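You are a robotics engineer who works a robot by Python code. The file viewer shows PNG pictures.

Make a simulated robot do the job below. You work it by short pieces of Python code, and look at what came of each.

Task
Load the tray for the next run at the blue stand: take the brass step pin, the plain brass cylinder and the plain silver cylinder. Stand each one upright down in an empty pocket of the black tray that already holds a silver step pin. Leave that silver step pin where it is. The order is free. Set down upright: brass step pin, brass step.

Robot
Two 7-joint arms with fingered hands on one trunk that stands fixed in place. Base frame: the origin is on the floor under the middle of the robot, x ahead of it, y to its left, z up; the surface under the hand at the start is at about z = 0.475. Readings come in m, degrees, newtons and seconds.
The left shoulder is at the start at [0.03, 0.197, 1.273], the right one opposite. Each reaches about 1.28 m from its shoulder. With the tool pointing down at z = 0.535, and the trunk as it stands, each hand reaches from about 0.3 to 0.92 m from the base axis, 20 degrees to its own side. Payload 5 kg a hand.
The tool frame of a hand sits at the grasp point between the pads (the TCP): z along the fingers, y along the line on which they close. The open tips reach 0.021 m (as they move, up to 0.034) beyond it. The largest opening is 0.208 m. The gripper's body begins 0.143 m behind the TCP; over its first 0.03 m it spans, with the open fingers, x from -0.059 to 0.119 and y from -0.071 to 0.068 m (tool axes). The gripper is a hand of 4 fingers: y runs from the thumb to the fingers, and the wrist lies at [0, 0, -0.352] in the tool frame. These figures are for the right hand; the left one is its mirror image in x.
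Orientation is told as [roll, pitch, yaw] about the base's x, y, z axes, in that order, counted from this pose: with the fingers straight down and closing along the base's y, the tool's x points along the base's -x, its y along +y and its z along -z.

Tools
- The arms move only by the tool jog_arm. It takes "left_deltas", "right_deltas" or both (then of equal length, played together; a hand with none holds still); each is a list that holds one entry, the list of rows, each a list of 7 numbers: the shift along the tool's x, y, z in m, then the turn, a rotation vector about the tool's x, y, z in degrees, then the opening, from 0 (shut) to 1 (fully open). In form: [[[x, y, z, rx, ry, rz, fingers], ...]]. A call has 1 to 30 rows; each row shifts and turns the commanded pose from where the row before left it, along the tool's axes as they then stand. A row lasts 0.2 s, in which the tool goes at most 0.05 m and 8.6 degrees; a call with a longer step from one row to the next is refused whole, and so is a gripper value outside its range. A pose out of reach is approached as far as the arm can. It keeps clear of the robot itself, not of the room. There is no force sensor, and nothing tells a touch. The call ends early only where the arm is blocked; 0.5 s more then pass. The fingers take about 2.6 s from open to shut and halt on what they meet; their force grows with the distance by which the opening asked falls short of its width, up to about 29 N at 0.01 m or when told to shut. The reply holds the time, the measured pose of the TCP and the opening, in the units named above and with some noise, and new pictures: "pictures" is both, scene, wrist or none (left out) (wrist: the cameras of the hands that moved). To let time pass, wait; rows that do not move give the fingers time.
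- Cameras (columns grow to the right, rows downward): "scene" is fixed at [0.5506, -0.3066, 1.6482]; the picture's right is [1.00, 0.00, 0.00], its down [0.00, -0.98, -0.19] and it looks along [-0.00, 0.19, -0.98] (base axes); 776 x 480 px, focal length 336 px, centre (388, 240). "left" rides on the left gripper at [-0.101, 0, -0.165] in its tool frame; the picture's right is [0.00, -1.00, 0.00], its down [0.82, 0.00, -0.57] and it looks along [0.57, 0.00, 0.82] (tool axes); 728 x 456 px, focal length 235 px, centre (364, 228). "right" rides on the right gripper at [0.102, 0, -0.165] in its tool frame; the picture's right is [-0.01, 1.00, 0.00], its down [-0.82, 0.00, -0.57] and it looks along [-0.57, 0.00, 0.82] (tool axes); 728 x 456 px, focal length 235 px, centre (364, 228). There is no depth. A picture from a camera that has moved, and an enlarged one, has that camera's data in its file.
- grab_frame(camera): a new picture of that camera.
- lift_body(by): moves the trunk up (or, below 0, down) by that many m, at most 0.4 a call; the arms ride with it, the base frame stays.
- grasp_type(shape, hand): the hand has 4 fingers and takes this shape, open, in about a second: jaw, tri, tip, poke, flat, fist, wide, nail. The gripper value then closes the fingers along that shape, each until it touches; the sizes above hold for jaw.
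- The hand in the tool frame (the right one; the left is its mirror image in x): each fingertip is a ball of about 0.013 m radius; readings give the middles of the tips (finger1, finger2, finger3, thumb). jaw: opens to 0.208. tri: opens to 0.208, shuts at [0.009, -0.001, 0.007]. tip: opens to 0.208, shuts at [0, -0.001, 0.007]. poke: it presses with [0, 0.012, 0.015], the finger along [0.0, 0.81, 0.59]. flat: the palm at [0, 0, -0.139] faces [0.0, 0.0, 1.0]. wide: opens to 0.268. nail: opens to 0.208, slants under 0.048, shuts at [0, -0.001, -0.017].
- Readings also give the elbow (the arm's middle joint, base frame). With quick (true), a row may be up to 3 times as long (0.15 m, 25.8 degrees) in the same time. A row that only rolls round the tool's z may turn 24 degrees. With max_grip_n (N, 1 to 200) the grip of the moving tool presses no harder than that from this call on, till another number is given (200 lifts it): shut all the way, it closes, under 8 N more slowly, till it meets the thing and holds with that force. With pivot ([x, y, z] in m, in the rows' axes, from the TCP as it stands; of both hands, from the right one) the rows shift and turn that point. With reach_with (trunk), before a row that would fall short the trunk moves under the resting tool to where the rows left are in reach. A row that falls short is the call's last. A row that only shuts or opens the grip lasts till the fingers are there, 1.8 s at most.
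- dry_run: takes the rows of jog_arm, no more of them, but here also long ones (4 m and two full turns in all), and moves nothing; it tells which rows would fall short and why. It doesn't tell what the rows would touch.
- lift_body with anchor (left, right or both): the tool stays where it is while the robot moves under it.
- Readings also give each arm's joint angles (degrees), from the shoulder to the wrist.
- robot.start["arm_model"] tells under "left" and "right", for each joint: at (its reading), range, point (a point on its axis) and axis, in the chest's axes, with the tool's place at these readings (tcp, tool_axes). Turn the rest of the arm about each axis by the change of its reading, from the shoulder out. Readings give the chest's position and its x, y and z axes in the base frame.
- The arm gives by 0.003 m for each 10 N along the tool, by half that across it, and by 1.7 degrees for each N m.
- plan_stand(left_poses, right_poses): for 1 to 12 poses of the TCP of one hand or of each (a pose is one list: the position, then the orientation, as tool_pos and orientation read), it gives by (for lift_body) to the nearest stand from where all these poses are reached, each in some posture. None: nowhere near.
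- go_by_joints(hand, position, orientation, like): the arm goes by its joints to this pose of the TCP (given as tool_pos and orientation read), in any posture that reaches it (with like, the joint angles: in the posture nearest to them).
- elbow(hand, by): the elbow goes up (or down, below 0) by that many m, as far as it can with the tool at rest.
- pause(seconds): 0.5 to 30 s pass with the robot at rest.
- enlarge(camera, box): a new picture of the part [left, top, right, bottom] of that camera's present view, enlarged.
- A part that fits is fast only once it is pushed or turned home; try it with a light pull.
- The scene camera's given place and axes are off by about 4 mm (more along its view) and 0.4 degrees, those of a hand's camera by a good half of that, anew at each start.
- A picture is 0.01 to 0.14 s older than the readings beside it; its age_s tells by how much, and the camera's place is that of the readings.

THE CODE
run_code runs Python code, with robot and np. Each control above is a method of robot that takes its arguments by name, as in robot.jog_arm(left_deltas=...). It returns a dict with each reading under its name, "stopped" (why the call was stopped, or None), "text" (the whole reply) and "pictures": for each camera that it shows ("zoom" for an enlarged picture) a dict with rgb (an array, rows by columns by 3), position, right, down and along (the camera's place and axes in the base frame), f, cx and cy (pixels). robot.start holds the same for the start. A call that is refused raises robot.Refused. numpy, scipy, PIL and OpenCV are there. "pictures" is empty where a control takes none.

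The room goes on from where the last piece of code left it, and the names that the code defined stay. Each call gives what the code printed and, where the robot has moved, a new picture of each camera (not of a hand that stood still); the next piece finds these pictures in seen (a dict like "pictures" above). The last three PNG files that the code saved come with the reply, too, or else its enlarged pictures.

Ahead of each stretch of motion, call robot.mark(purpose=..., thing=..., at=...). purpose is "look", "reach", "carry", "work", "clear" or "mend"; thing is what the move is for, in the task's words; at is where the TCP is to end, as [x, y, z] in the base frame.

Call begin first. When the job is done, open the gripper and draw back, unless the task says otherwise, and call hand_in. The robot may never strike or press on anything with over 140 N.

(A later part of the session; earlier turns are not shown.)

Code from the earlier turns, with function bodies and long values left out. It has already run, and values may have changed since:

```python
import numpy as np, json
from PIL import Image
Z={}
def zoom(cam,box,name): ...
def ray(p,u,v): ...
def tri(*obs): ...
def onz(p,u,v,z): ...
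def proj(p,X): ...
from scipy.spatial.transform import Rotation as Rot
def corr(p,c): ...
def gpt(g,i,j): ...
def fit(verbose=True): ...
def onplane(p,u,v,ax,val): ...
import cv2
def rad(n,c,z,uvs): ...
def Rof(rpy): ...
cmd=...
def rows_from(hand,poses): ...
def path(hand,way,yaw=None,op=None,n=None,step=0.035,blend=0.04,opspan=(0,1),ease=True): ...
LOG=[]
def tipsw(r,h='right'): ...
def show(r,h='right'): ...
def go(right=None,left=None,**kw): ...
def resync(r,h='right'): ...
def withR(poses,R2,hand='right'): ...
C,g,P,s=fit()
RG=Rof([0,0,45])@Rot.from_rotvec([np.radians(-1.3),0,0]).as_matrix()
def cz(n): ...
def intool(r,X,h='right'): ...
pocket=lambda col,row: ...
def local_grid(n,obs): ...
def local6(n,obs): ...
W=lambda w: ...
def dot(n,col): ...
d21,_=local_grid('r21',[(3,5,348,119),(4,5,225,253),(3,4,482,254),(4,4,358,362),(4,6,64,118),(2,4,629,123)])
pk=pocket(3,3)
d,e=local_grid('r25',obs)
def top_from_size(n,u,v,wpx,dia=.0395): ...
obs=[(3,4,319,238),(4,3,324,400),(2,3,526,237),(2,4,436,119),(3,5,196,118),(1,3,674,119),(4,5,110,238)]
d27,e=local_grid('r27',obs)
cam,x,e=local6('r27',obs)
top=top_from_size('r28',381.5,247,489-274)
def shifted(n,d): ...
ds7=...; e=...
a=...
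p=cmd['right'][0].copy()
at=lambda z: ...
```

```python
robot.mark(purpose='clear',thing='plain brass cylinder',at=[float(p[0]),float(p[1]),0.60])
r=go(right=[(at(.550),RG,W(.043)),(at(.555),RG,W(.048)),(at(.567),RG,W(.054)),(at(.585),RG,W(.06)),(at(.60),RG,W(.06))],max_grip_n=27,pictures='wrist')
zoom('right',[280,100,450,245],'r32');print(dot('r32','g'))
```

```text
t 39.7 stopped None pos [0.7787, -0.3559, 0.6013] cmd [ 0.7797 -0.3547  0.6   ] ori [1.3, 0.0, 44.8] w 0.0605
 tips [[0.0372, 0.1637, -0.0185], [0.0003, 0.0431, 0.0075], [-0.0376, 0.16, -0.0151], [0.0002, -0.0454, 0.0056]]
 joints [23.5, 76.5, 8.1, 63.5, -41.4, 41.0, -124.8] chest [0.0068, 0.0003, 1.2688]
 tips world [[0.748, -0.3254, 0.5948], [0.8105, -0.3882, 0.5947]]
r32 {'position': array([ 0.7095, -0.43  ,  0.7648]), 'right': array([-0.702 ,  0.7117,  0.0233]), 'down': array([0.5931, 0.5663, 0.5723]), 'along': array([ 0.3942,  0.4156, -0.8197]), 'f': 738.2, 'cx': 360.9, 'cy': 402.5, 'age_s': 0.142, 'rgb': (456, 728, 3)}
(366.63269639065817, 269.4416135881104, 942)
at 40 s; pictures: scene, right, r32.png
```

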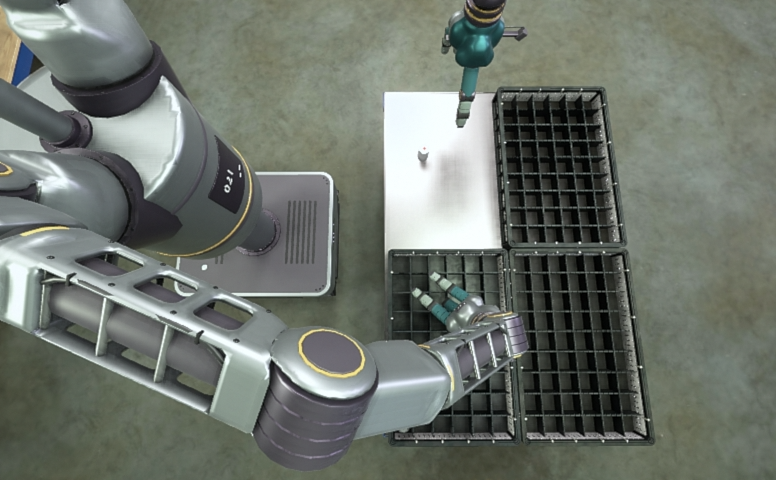

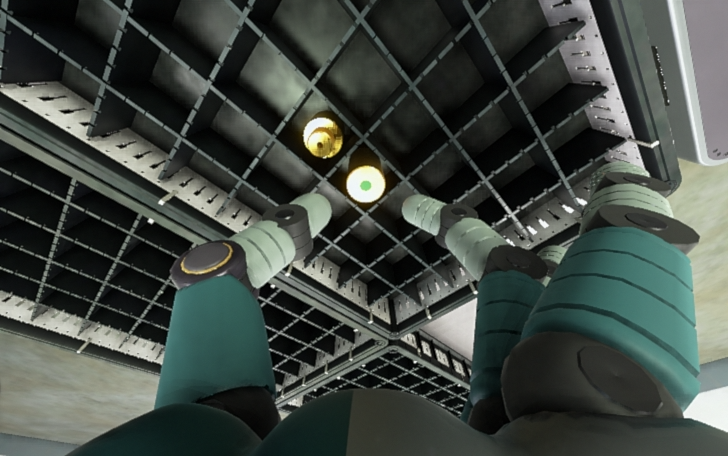

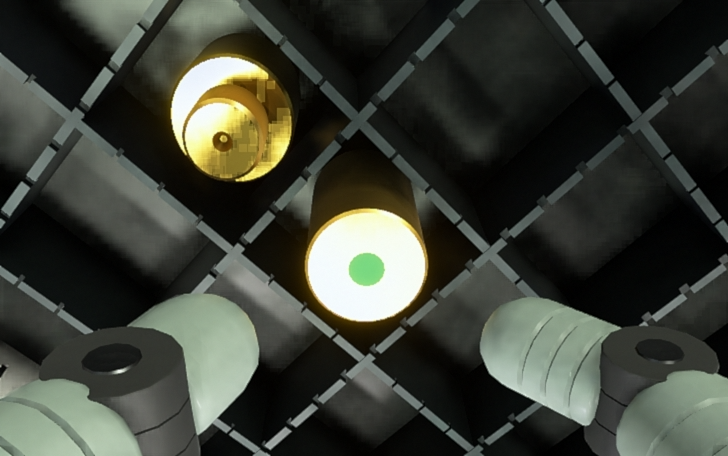

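```python
RG2=Rof([0,0,45])@Rot.from_rotvec([np.radians(-2.3),0,0]).as_matrix()
tg=np.array([0.6803,0.2432,0.5417])-RG2@np.array([-0.001,0.002,0.0])
p=cmd['right'][0]
pp=withR(path('right',[[p[0]-.012,p[1]+.06,0.635],[tg[0],tg[1]-.005,0.635],[tg[0],tg[1],0.585]],op=W(.060),step=0.042,blend=[0.05,0.045],n=22),RG2)
lp=path('left',[[0.70,0.56,0.80]],n=12);lp=lp+[lp[-1]]*(len(pp)-len(lp))
print(np.array([q[0] for q in pp]).round(3))
print(robot.dry_run(right_deltas=[rows_from('right',pp)],left_deltas=[rows_from('left',lp)])['text'])
```

```text
[[ 0.779 -0.352  0.602]
 [ 0.777 -0.343  0.607]
 [ 0.774 -0.328  0.615]
 [ 0.77  -0.305  0.625]
 [ 0.765 -0.275  0.633]
 [ 0.758 -0.237  0.635]
 [ 0.752 -0.199  0.635]
 [ 0.746 -0.16   0.635]
 [ 0.74  -0.122  0.635]
 [ 0.733 -0.084  0.635]
 [ 0.727 -0.046  0.635]
 [ 0.721 -0.007  0.635]
 [ 0.715  0.031  0.635]
 [ 0.708  0.069  0.635]
 [ 0.702  0.107  0.635]
 [ 0.696  0.146  0.635]
 [ 0.69   0.184  0.635]
 [ 0.685  0.215  0.631]
 [ 0.682  0.233  0.615]
 [ 0.681  0.239  0.599]
 [ 0.681  0.241  0.589]
 [ 0.681  0.241  0.585]]
every row is in reach
left fingertips at the last pose, as now bent (base frame): [[0.737, 0.678, 0.793], [0.7, 0.678, 0.793], [0.663, 0.678, 0.793], [0.7, 0.441, 0.795]]
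right fingertips at the last pose, as now bent (base frame): [[0.538, 0.33, 0.611], [0.649, 0.271, 0.579], [0.593, 0.379, 0.607], [0.711, 0.209, 0.578]]
at 40 s; pictures: scene
```

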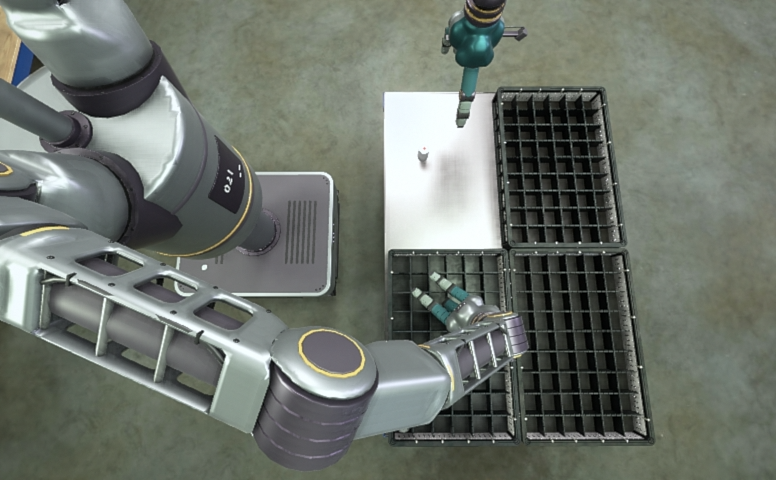

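```python
robot.mark(purpose='reach',thing='plain silver cylinder',at=[float(v) for v in tg])
r=go(right=pp,left=lp,pictures='wrist')
zoom('right',[295,130,435,240],'r33')
u=proj(corr(r['pictures']['left'],C['l']),[0.6803,0.2442,0.5417]);print(u)
zoom('left',[int(u[0]-45),int(u[1]-35),int(u[0]+45),int(u[1]+45)],'l14')
zoom('scene',[425,300,495,360],'s8')
```

```text
t 45.4 stopped None pos [0.6786, 0.2397, 0.5869] cmd [0.681  0.2411 0.585 ] ori [2.3, 0.2, 45.0] w 0.0606
 tips [[0.0375, 0.1633, -0.0201], [0.0003, 0.0431, 0.0075], [-0.0369, 0.1615, -0.0159], [0.0002, -0.0454, 0.0056]]
 joints [-19.5, 95.2, 7.4, 57.5, -37.9, 41.7, -83.6] chest [0.0055, 0.0037, 1.2729]
 tips world [[0.6477, 0.2701, 0.5811], [0.7104, 0.2076, 0.5795]]
t 45.4 stopped None pos [0.7002, 0.5624, 0.8036] cmd [0.7  0.56 0.8 ] ori [0.0, 0.1, 0.1] w 0.2079
 tips [[-0.0373, 0.118, 0.0082], [0.0002, 0.1175, 0.0086], [0.0374, 0.1161, 0.008], [0.001, -0.1202, 0.0057]]
 joints [21.0, 51.8, -14.3, 79.1, -9.7, 40.2, 67.8] chest [0.0055, 0.0037, 1.2729]
 tips world [[0.6998, 0.6799, 0.795], [0.6994, 0.4422, 0.7979]]
r33 {'position': array([0.6125, 0.1643, 0.7517]), 'right': array([-0.7032,  0.7098,  0.0406]), 'down': array([0.5998, 0.5616, 0.5699]), 'along': array([ 0.3817,  0.4252, -0.8207]), 'f': 973.0, 'cx': 359.9, 'cy': 406.3, 'age_s': 0.124, 'rgb': (456, 728, 3)}
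[540.18890972 148.11396129]
l14 {'position': array([0.8002, 0.562 , 0.966 ]), 'right': array([ 0.0035, -1.    ,  0.0011]), 'down': array([-0.8202, -0.0023,  0.5721]), 'along': array([-0.5721, -0.0029, -0.8202]), 'f': 1337.9, 'cx': -639.2, 'cy': 655.5, 'age_s': 0.135, 'rgb': (456, 728, 3)}
s8 {'position': array([ 0.5506, -0.3066,  1.6482]), 'right': array([1.    , 0.0018, 0.    ]), 'down': array([ 0.0017, -0.9827, -0.1853]), 'along': array([-3.000e-04,  1.853e-01, -9.827e-01]), 'f': 2686.2, 'cx': -188.0, 'cy': -480.0, 'age_s': 0.112, 'rgb': (480, 776, 3)}
at 45 s; pictures: scene, right, left, r33.png, l14.png, s8.png
```

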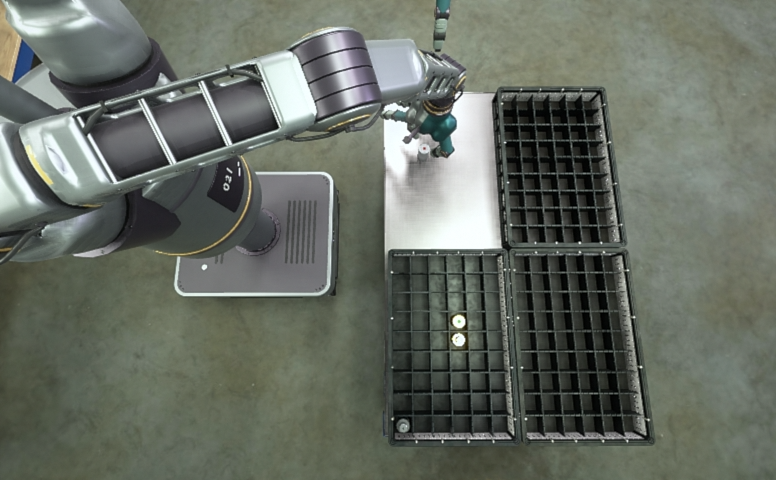

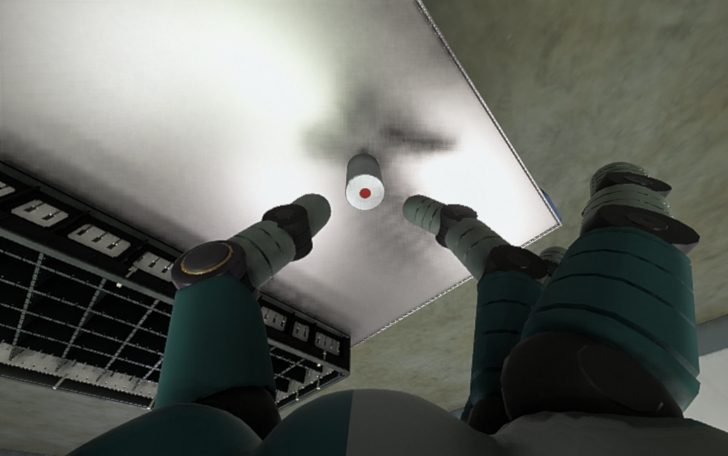

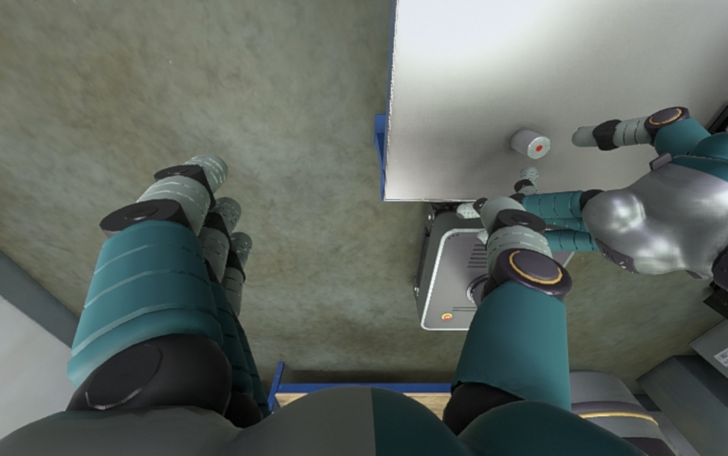

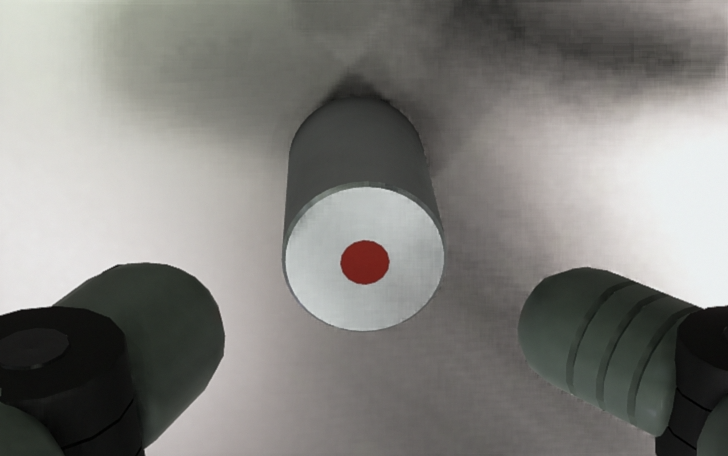

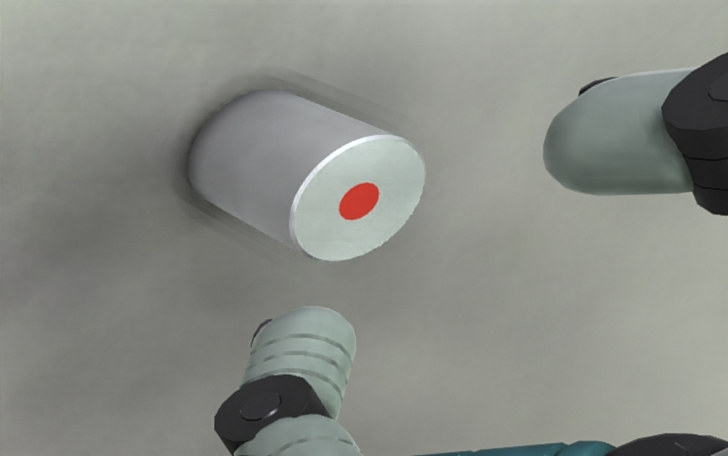

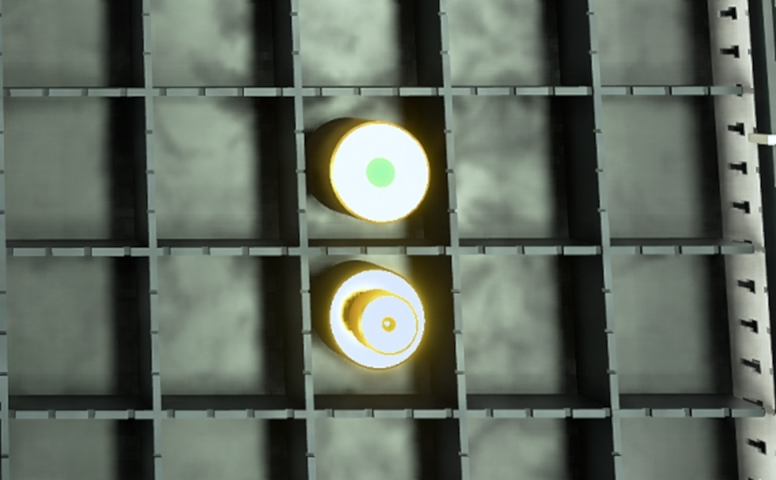

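```python
a=tri((cz('r33'),*dot('r33','r')[:2]),(cz('l14'),*dot('l14','r')[:2]));print(a,intool(LOG[-1],a[0]))
print(tri((cz('r33'),*dot('r33','r')[:2]),(cz('r11'),*dot('r11','r')[:2])),tri((cz('r33'),*dot('r33','r')[:2]),(cz('r7'),*dot('r7','r')[:2])))
for z in (.539,.541,.543): print(z,onz(cz('r33'),*dot('r33','r')[:2],z),np.linalg.norm(onz(cz('r33'),283,256,z-.001)-onz(cz('r33'),445.5,256,z-.001)))
print('thumb',tri((cz('r33'),152,336),(cz('l14'),592,148)),'finger',tri((cz('r33'),582,331),(cz('l14'),315,346)),tipsw(LOG[-1])[[3,1]])
```

```text
(array([0.6801, 0.2447, 0.5405]), [0.0007, 0.0007]) [-0.0048  0.0006  0.0464]
(array([0.6805, 0.2441, 0.5414]), [0.0, 0.0]) (array([0.68  , 0.244 , 0.5421]), [0.0004, 0.0004])
0.539 [0.6813 0.2449 0.539 ] 0.03918290443548046
0.541 [0.6806 0.2442 0.541 ] 0.03883104428160543
0.543 [0.68   0.2434 0.543 ] 0.03840690042166901
thumb (array([0.7075, 0.2116, 0.5782]), [0.0029, 0.0029]) finger (array([0.6481, 0.2709, 0.5823]), [0.0004, 0.0004]) [[0.71035814 0.2076224  0.57948327]
 [0.64770906 0.27013822 0.5811368 ]]
at 45 s; pictures: none, as the robot has not moved
```

```python
tg=np.array([0.6830,0.2432,0.5400])
robot.mark(purpose='reach',thing='plain silver cylinder',at=[float(v) for v in tg])
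r=go(right=path('right',[tg],op=W(.052),n=6),pictures='wrist')
zoom('right',[300,165,430,265],'r34')
zoom('left',[495,113,585,193],'l15')
a=tri((cz('r34'),*dot('r34','r')[:2]),(cz('l15'),*dot('l15','r')[:2]));print(a,intool(r,a[0]),dot('r34','r'))
```

```text
t 46.9 stopped None pos [0.6826, 0.2406, 0.539] cmd [0.683  0.2432 0.54  ] ori [2.3, 0.2, 45.0] w 0.0522
 tips [[0.0367, 0.1652, -0.02], [-0.0005, 0.0385, 0.0083], [-0.0376, 0.1637, -0.0192], [0.0003, -0.0409, 0.0058]]
 joints [-18.5, 101.5, 7.7, 49.7, -37.8, 42.8, -86.0] chest [0.0055, 0.0037, 1.2729]
 tips world [[0.6555, 0.2684, 0.5323], [0.7111, 0.2116, 0.5316]]
r34 {'position': array([0.6163, 0.1653, 0.7048]), 'right': array([-0.7024,  0.7105,  0.0422]), 'down': array([0.602 , 0.5614, 0.5679]), 'along': array([ 0.3798,  0.4243, -0.822 ]), 'f': 1070.3, 'cx': 359.4, 'cy': 287.3, 'age_s': 0.128, 'rgb': (456, 728, 3)}
l15 {'position': array([0.8002, 0.562 , 0.9658]), 'right': array([ 0.0034, -1.    ,  0.0014]), 'down': array([-0.8196, -0.002 ,  0.5729]), 'along': array([-0.5729, -0.0031, -0.8196]), 'f': 1337.9, 'cx': -639.2, 'cy': 655.5, 'age_s': 0.139, 'rgb': (456, 728, 3)}
(array([0.6804, 0.244 , 0.5394]), [0.0009, 0.0009]) [-0.0008  0.004  -0.0002] (380.5353881278539, 227.81392694063928, 2628)
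at 47 s; pictures: scene, right, r34.png, l15.png
```

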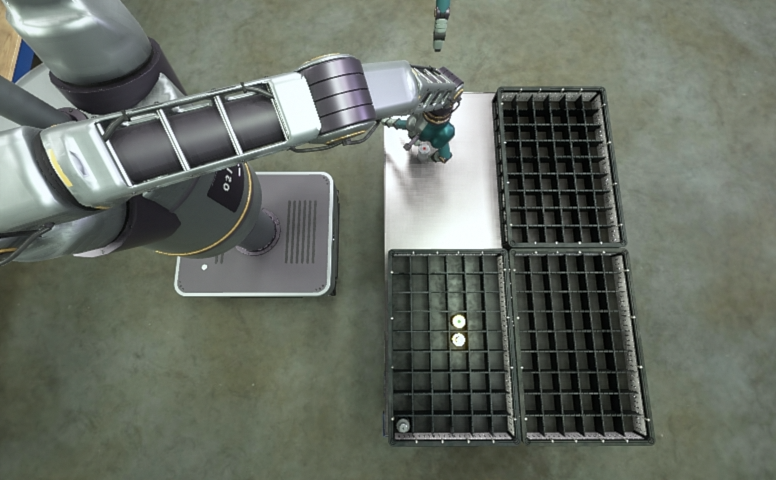

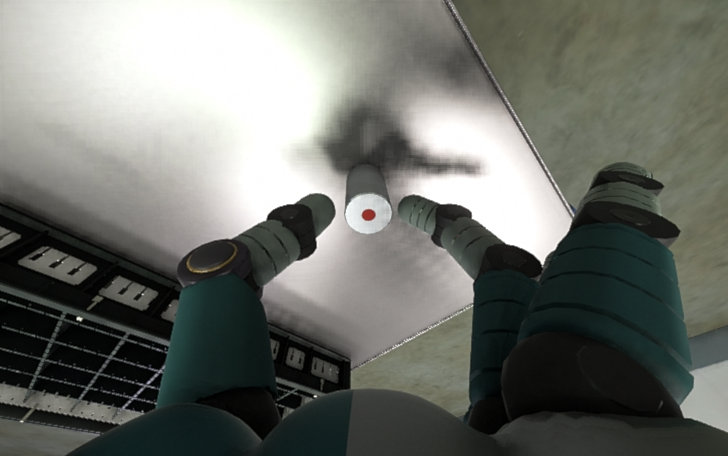

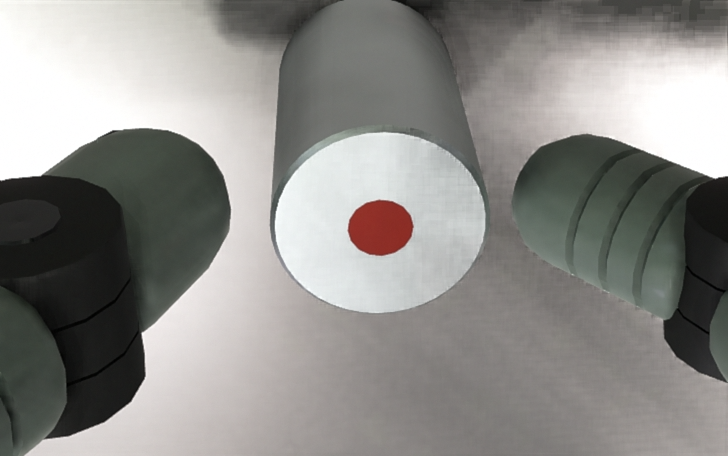

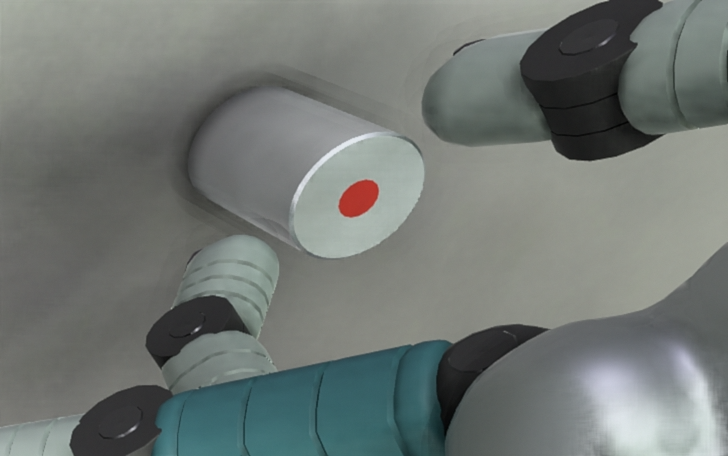

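```python
p=cmd['right'][0]+np.array([-0.0014,0.0012,0.002])
robot.mark(purpose='reach',thing='plain silver cylinder',at=[float(v) for v in p])
r=go(right=[(p,RG2,W(.049)),(p,RG2,W(.0445)),(p,RG2,0.0)],max_grip_n=27,pictures='wrist')
zoom('right',[300,165,430,265],'r35')
zoom('left',[495,113,585,193],'l16')
a=tri((cz('r35'),*dot('r35','r')[:2]),(cz('l16'),*dot('l16','r')[:2]));print(a,intool(r,a[0]),dot('r35','r'))
```

```text
t 48.3 stopped None pos [0.6798, 0.2434, 0.5416] cmd [0.6816 0.2444 0.542 ] ori [2.4, 0.1, 45.0] w 0.0382
 tips [[0.037, 0.1641, -0.0192], [-0.0002, 0.0296, 0.0093], [-0.0376, 0.1637, -0.0192], [0.001, -0.0377, 0.0059]]
 joints [-18.8, 101.2, 7.6, 50.4, -37.8, 42.4, -85.5] chest [0.0055, 0.0038, 1.2729]
 tips world [[0.6587, 0.2647, 0.5335], [0.7055, 0.2162, 0.5341]]
r35 {'position': array([0.6141, 0.1681, 0.7057]), 'right': array([-0.7034,  0.7097,  0.0394]), 'down': array([0.5993, 0.5621, 0.57  ]), 'along': array([ 0.3823,  0.4245, -0.8208]), 'f': 1070.3, 'cx': 359.4, 'cy': 287.3, 'age_s': 0.112, 'rgb': (456, 728, 3)}
l16 {'position': array([0.8002, 0.5621, 0.9657]), 'right': array([ 0.0034, -1.    ,  0.0016]), 'down': array([-0.8195, -0.002 ,  0.573 ]), 'along': array([-0.573 , -0.0032, -0.8195]), 'f': 1337.9, 'cx': -639.2, 'cy': 655.5, 'age_s': 0.123, 'rgb': (456, 728, 3)}
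(array([0.6804, 0.2445, 0.5396]), [0.0008, 0.0008]) [-0.0012  0.0003  0.002 ] (365.1152336081665, 223.49882214369848, 2547)
at 48 s; pictures: scene, right, r35.png, l16.png
```

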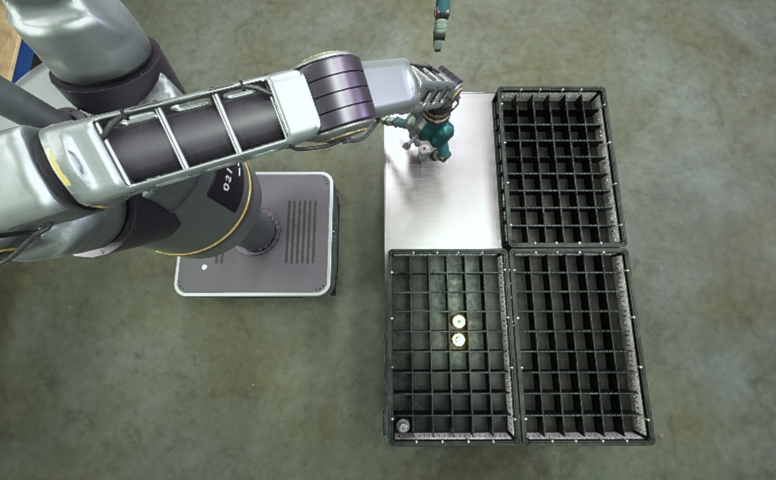

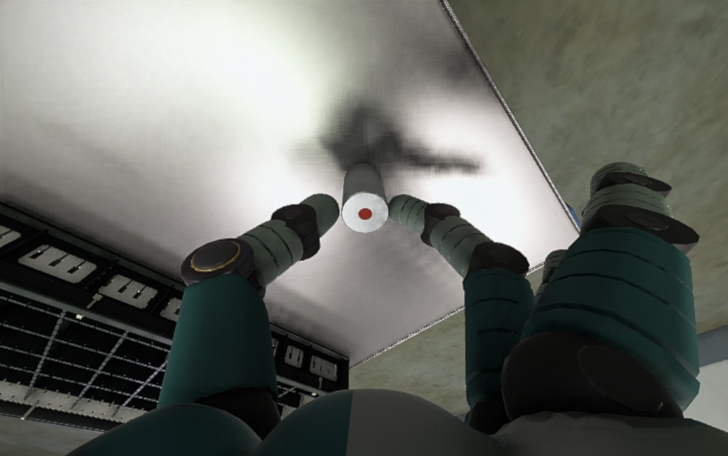

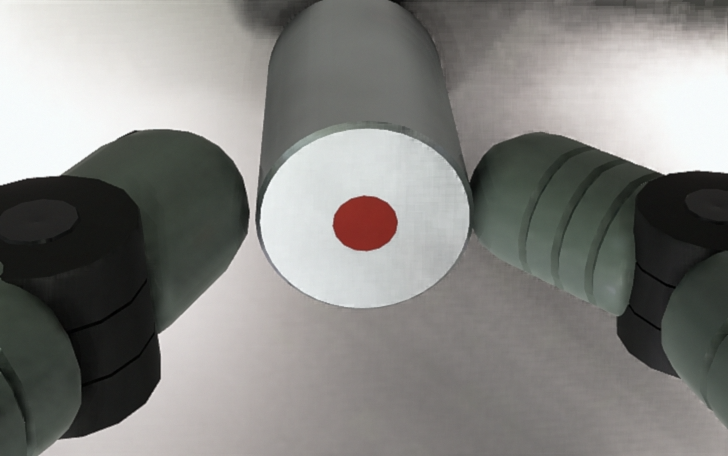

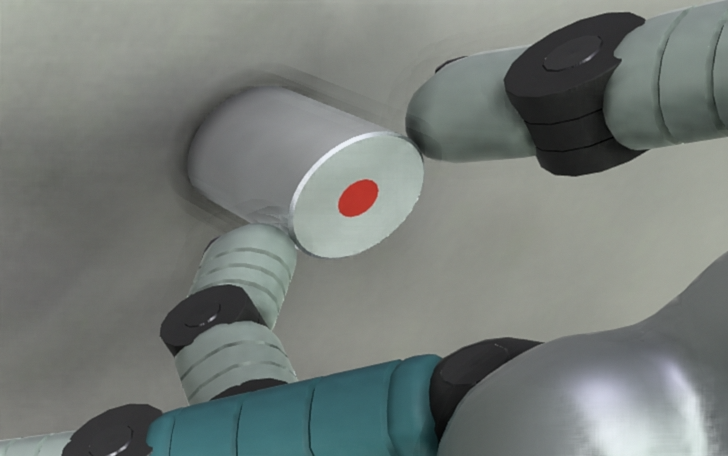

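```python
r=go(right=[(p,RG2,0.0),(p,RG2,0.0)],pictures='wrist')
zoom('right',[300,165,430,265],'r36')
zoom('left',[495,113,585,193],'l17')
a=tri((cz('r36'),*dot('r36','r')[:2]),(cz('l17'),*dot('l17','r')[:2]));print(a,intool(r,a[0]),dot('r36','r'))
```

```text
t 49.2 stopped None pos [0.6809, 0.2426, 0.5412] cmd [0.6816 0.2444 0.542 ] ori [2.4, 0.1, 45.0] w 0.0377
 tips [[0.0371, 0.1368, -0.0014], [-0.0006, 0.026, 0.0068], [-0.0368, 0.1397, -0.002], [0.0002, -0.036, 0.0045]]
 joints [-18.8, 101.2, 7.6, 50.3, -37.8, 42.4, -85.5] chest [0.0057, 0.0038, 1.2729]
 tips world [[0.6627, 0.2616, 0.5355], [0.7061, 0.2172, 0.5352]]
r36 {'position': array([0.6127, 0.1682, 0.7054]), 'right': array([-0.7027,  0.7105,  0.0383]), 'down': array([0.5997, 0.5624, 0.5693]), 'along': array([ 0.3829,  0.423 , -0.8212]), 'f': 1070.3, 'cx': 359.4, 'cy': 287.3, 'age_s': 0.112, 'rgb': (456, 728, 3)}
l17 {'position': array([0.8003, 0.562 , 0.9657]), 'right': array([ 0.0034, -1.    ,  0.0016]), 'down': array([-0.8195, -0.0019,  0.573 ]), 'along': array([-0.573 , -0.0032, -0.8195]), 'f': 1337.9, 'cx': -639.2, 'cy': 655.5, 'age_s': 0.123, 'rgb': (456, 728, 3)}
(array([0.6813, 0.243 , 0.5399]), [0.0003, 0.0003]) [-0.0006 -0.0001  0.0013] (354.3012568735271, 227.6374705420267, 2546)
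at 49 s; pictures: scene, r36.png, l17.png
```

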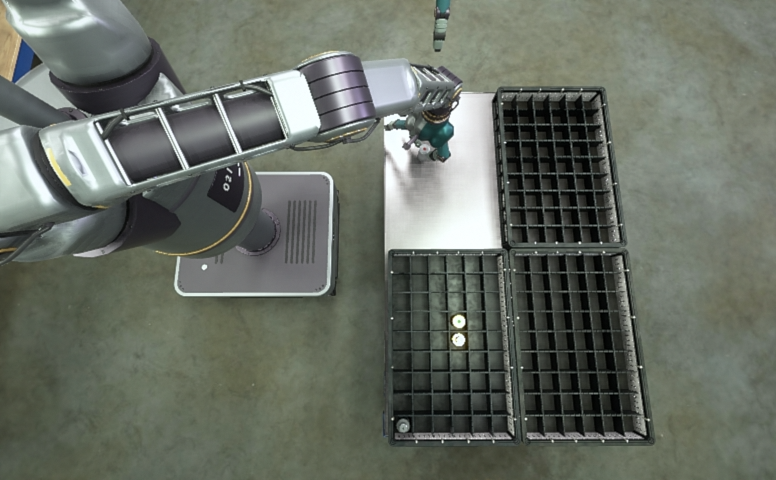

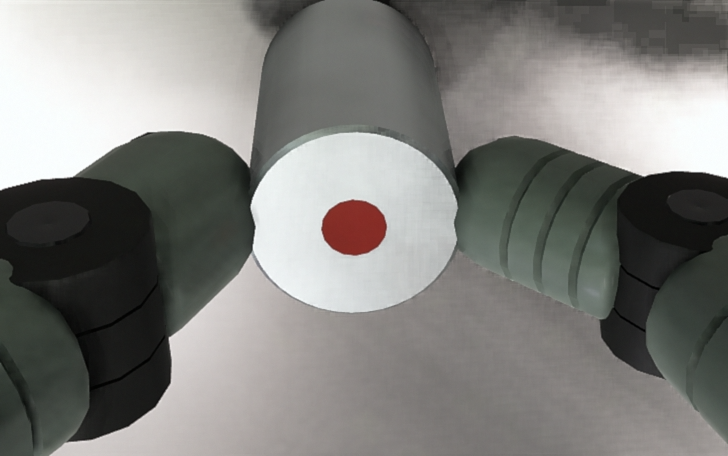

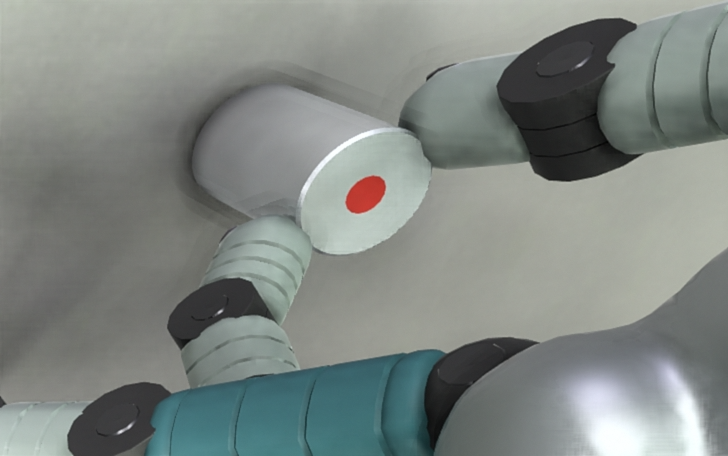

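```python
pk=pocket(3,2)
robot.mark(purpose='carry',thing='plain silver cylinder',at=[float(pk[0]),float(pk[1]),0.547])
p=cmd['right'][0].copy()
r=go(right=[(p+[0,0,dz],RG2,0.0) for dz in (.002,.005,.009)],pictures='wrist')
zoom('right',[300,165,430,265],'r37')
zoom('left',[495,113,585,193],'l18')
a=tri((cz('r37'),*dot('r37','r')[:2]),(cz('l18'),*dot('l18','r')[:2]));print(a,intool(r,a[0]),dot('r37','r'))
```

```text
t 50.5 stopped None pos [0.6819, 0.2443, 0.5512] cmd [0.6816 0.2444 0.551 ] ori [2.4, 0.1, 45.0] w 0.0377
 tips [[0.0367, 0.1253, 0.005], [-0.0006, 0.026, 0.0068], [-0.0371, 0.1249, 0.0049], [0.0002, -0.036, 0.0045]]
 joints [-19.0, 100.0, 7.6, 51.6, -37.8, 42.4, -85.2] chest [0.0057, 0.0038, 1.2728]
 tips world [[0.6637, 0.2633, 0.5455], [0.7071, 0.2189, 0.5452]]
r37 {'position': array([0.6148, 0.1686, 0.7162]), 'right': array([-0.703 ,  0.7101,  0.0401]), 'down': array([0.6004, 0.5624, 0.5687]), 'along': array([ 0.3813,  0.4238, -0.8216]), 'f': 1070.3, 'cx': 359.4, 'cy': 287.3, 'age_s': 0.129, 'rgb': (456, 728, 3)}
l18 {'position': array([0.8004, 0.562 , 0.9655]), 'right': array([ 0.0034, -1.    ,  0.0016]), 'down': array([-0.8194, -0.0019,  0.5731]), 'along': array([-0.5731, -0.0033, -0.8195]), 'f': 1337.9, 'cx': -639.2, 'cy': 655.5, 'age_s': 0.141, 'rgb': (456, 728, 3)}
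(array([0.6828, 0.2436, 0.5507]), [0.0005, 0.0005]) [-0.0001 -0.0012  0.0005] (354.4277733439745, 227.61412609736632, 2506)
at 50 s; pictures: scene, right, r37.png, l18.png
```

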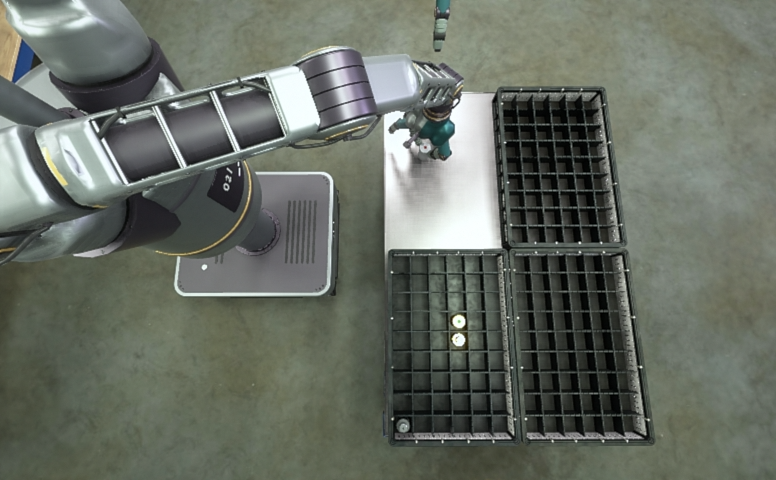

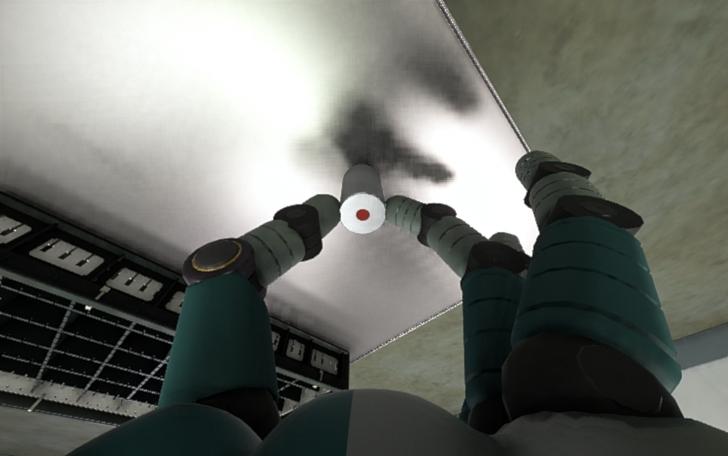

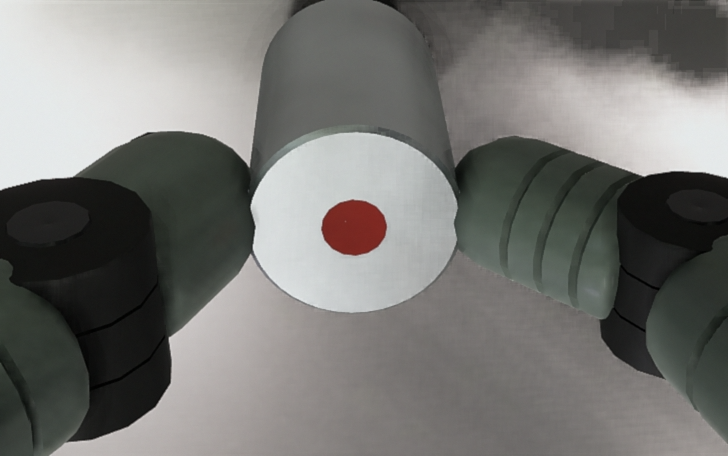

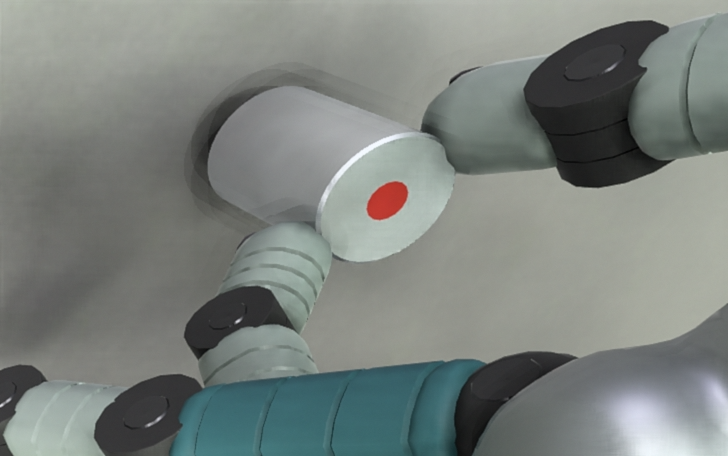

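```python
dl=np.array([0.001,-0.002,0])
want=pk+dl+RG2[:,1]*0.005
end=np.r_[(want-RG2@np.array([-0.0008,-0.0008,0]))[:2],0.609]+np.array([0.0025,0.0005,0])
robot.mark(purpose='carry',thing='plain silver cylinder',at=[float(end[0]),float(end[1]),0.547])
p=cmd['right'][0]
pp=path('right',[[p[0],p[1],0.648],[end[0],end[1],0.648],end],step=0.034,blend=[0.075,0.036],n=26)
print(np.array([q[0] for q in pp]).round(3)[[0,3,6,9,12,15,18,20,22,25]])
r=go(right=pp,pictures='wrist')
zoom('right',[280,100,450,245],'r38')
zoom('right',[300,165,430,265],'r39');print(dot('r39','r'))
```

```text
[[ 0.682  0.244  0.553]
 [ 0.682  0.243  0.591]
 [ 0.691  0.192  0.646]
 [ 0.708  0.096  0.648]
 [ 0.726  0.     0.648]
 [ 0.743 -0.096  0.648]
 [ 0.76  -0.191  0.648]
 [ 0.771 -0.25   0.648]
 [ 0.776 -0.283  0.631]
 [ 0.777 -0.287  0.609]]
t 56.5 stopped None pos [0.7752, -0.2869, 0.6108] cmd [ 0.7771 -0.2868  0.609 ] ori [2.4, 0.1, 45.0] w 0.0372
 tips [[0.0363, 0.1245, 0.0062], [-0.0002, 0.0265, 0.0082], [-0.0371, 0.1241, 0.0061], [0.0003, -0.0348, 0.0048]]
 joints [19.3, 76.6, 8.1, 66.4, -42.0, 40.7, -119.2] chest [0.0056, 0.001, 1.2728]
 tips world [[0.7564, -0.2678, 0.6037], [0.7994, -0.3116, 0.6045]]
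r38 {'position': array([ 0.708 , -0.3622,  0.775 ]), 'right': array([-0.7022,  0.7109,  0.0401]), 'down': array([0.6001, 0.5605, 0.5706]), 'along': array([ 0.3833,  0.4248, -0.8202]), 'f': 738.2, 'cx': 360.9, 'cy': 402.5, 'age_s': 0.115, 'rgb': (456, 728, 3)}
r39 {'position': array([ 0.708 , -0.3622,  0.775 ]), 'right': array([-0.7022,  0.7109,  0.0401]), 'down': array([0.6001, 0.5605, 0.5706]), 'along': array([ 0.3833,  0.4248, -0.8202]), 'f': 1070.3, 'cx': 359.4, 'cy': 287.3, 'age_s': 0.115, 'rgb': (456, 728, 3)}
(356.9828341855369, 227.86121256391527, 2738)
at 57 s; pictures: scene, right, r38.png, r39.png
```

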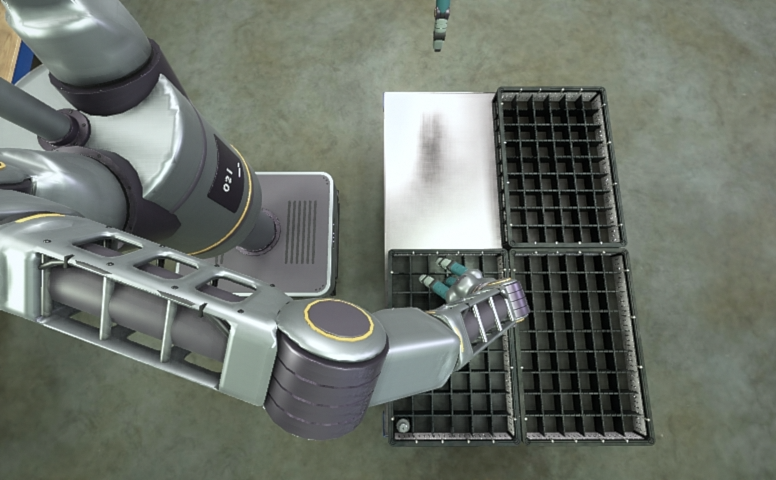

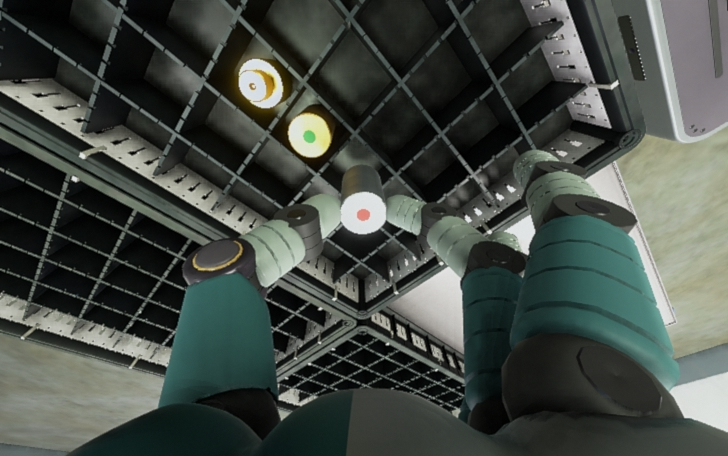

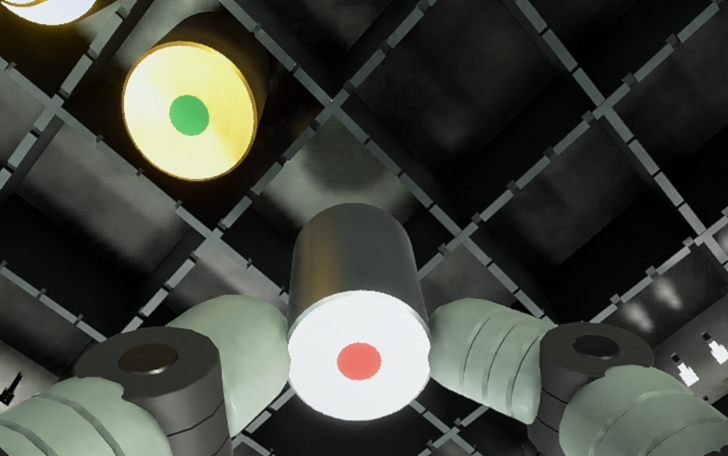

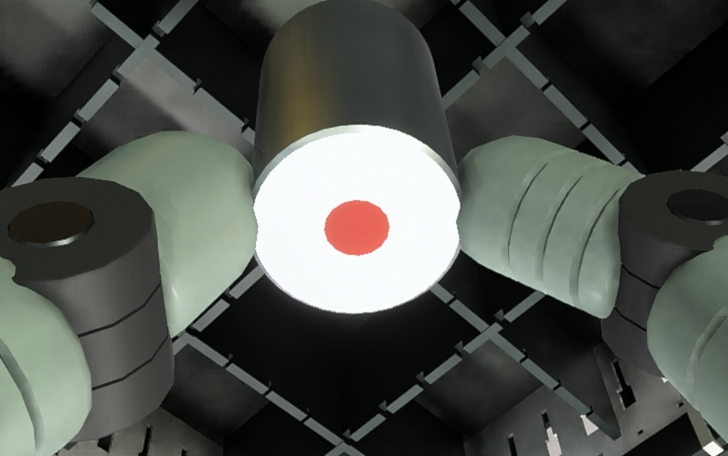

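```python
obs=[(3,3,333,106),(4,3,211,236),(3,2,463,236),(4,4,56,106),(2,2,602,109),(4,1,452,434)]
d,e=local_grid('r38',obs);print(d,e)
top=top_from_size('r39',357,227.9,214.5,.039);rel=(top-pk-d)*[1,1,0];print(top.round(4),intool(LOG[-1],top),'rel pocket',rel.round(4),(RG2.T@rel).round(4))
im=Z['r38']['rgb'].copy()
for dz,rr in ((-.001,.0195),(-.0635,.0195)):
    th=np.linspace(0,2*np.pi,60);X=top+np.c_[rr*np.cos(th),rr*np.sin(th),np.full(60,dz)]
    cv2.polylines(im,[proj(cz('r38'),X).round().astype(np.int32)],True,(255,0,0),1)
Image.fromarray(im).save('o.png')
```

```text
[ 0.0009 -0.0019 -0.002 ] 2.6
[ 0.7769 -0.2865  0.6091] [-0.0015 -0.001   0.0017] rel pocket [-0.0023  0.0042  0.    ] [-0.0014  0.0046  0.0002]
at 57 s; pictures: o.png
```

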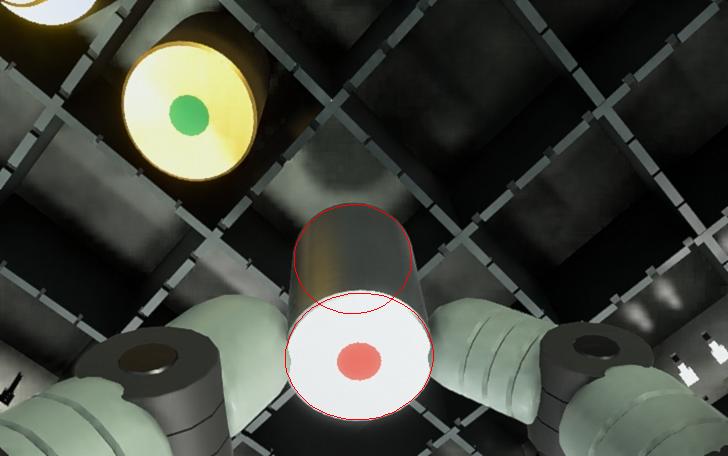

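```python
p=cmd['right'][0].copy();q=p+[-0.0036,0.0012,0]
zs=[.605,.596,.585,.574,.564,.556,.551,.548,.546]
fr=[0,0,.15,.45,.8,1,1,1,1]
robot.mark(purpose='carry',thing='plain silver cylinder',at=[float(q[0]),float(q[1]),0.546])
r=go(right=[(np.r_[(p+(q-p)*f)[:2],z],RG2,0.0) for z,f in zip(zs,fr)],pictures='wrist')
zoom('right',[200,30,580,270],'r40')
zoom('right',[300,165,430,265],'r41');print(dot('r41','r'))
```

```text
t 58.5 stopped None pos [0.7722, -0.2868, 0.5507] cmd [ 0.7735 -0.2856  0.546 ] ori [2.3, 0.0, 45.0] w 0.0372
 tips [[0.0363, 0.1245, 0.0062], [-0.0002, 0.0265, 0.0082], [-0.0371, 0.1241, 0.0061], [0.0003, -0.0348, 0.0048]]
 joints [20.5, 83.2, 7.8, 60.1, -42.3, 39.7, -120.8] chest [0.0052, 0.0012, 1.2729]
 tips world [[0.7534, -0.2677, 0.5436], [0.7964, -0.3115, 0.5445]]
r40 {'position': array([ 0.7056, -0.361 ,  0.7148]), 'right': array([-0.7027,  0.7104,  0.0392]), 'down': array([0.5998, 0.5618, 0.5698]), 'along': array([ 0.3827,  0.4239, -0.821 ]), 'f': 446.0, 'cx': 314.6, 'cy': 376.2, 'age_s': 0.116, 'rgb': (456, 728, 3)}
r41 {'position': array([ 0.7056, -0.361 ,  0.7148]), 'right': array([-0.7027,  0.7104,  0.0392]), 'down': array([0.5998, 0.5618, 0.5698]), 'along': array([ 0.3827,  0.4239, -0.821 ]), 'f': 1070.3, 'cx': 359.4, 'cy': 287.3, 'age_s': 0.116, 'rgb': (456, 728, 3)}
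(357.3011674571324, 227.82725282743525, 2741)
at 59 s; pictures: scene, right, r40.png, r41.png
```

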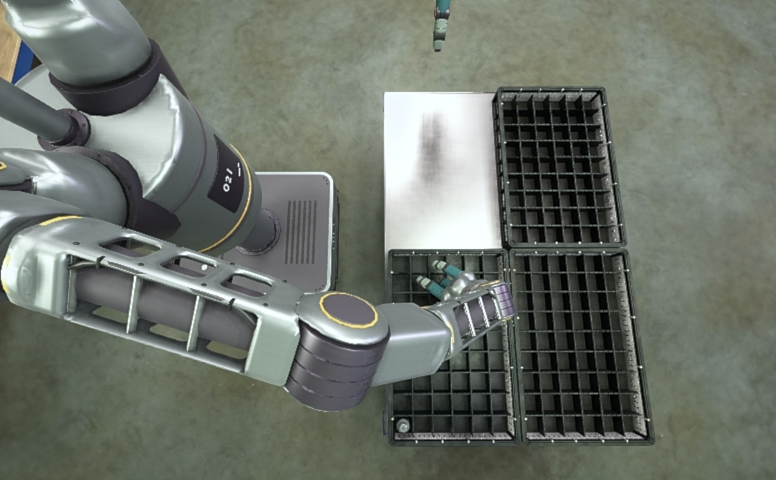

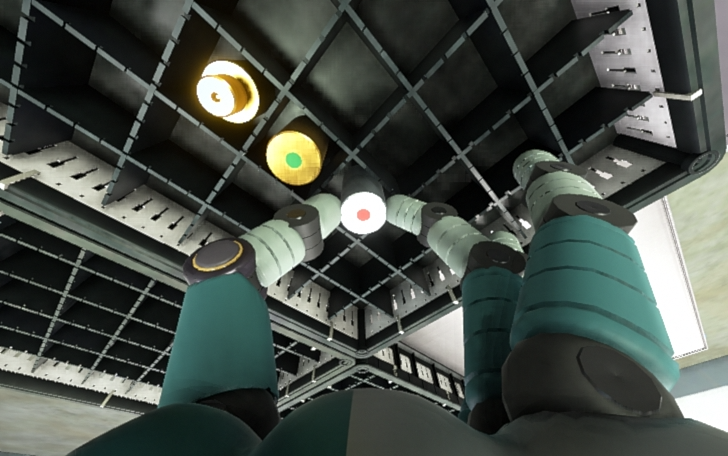

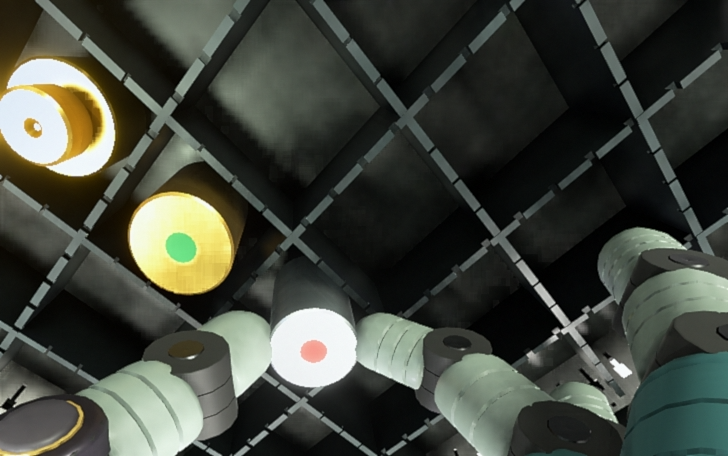

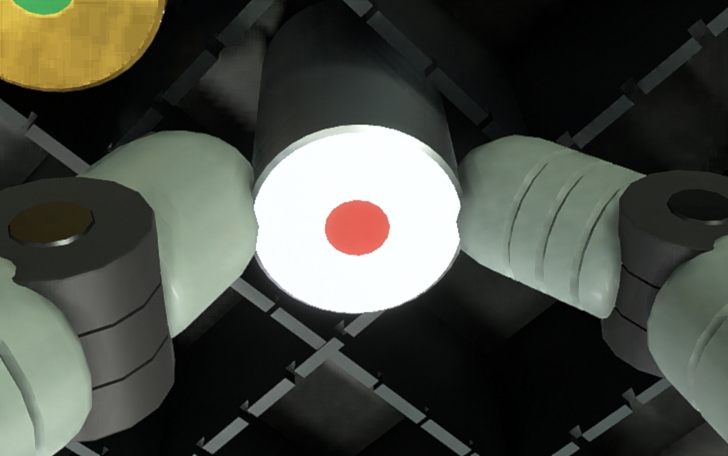

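```python
p=cmd['right'][0].copy();at=lambda z:np.r_[p[:2],z]
robot.mark(purpose='carry',thing='plain silver cylinder',at=[float(p[0]),float(p[1]),0.548])
r=go(right=[(at(.548),RG2,0.0),(at(.548),RG2,0.0)],max_grip_n=1,pictures='wrist')
zoom('right',[300,165,430,265],'r42');print(dot('r42','r'))
```

```text
t 59.4 stopped None pos [0.7716, -0.2869, 0.5509] cmd [ 0.7735 -0.2856  0.548 ] ori [2.2, 0.0, 45.0] w 0.0374
 tips [[0.0373, 0.1242, 0.0058], [-0.0004, 0.0284, 0.0085], [-0.0364, 0.125, 0.0065], [-0.0001, -0.036, 0.0045]]
 joints [20.5, 82.9, 7.7, 60.5, -42.4, 39.4, -120.7] chest [0.0053, 0.0012, 1.2728]
 tips world [[0.7516, -0.2663, 0.5435], [0.797, -0.3121, 0.545]]
r42 {'position': array([ 0.7054, -0.3619,  0.7158]), 'right': array([-0.7042,  0.7088,  0.0412]), 'down': array([0.5985, 0.5614, 0.5716]), 'along': array([ 0.3819,  0.4271, -0.8195]), 'f': 1070.3, 'cx': 359.4, 'cy': 287.3, 'age_s': 0.133, 'rgb': (456, 728, 3)}
(357.1708533431843, 225.61193202807536, 2707)
at 59 s; pictures: scene, r42.png
```

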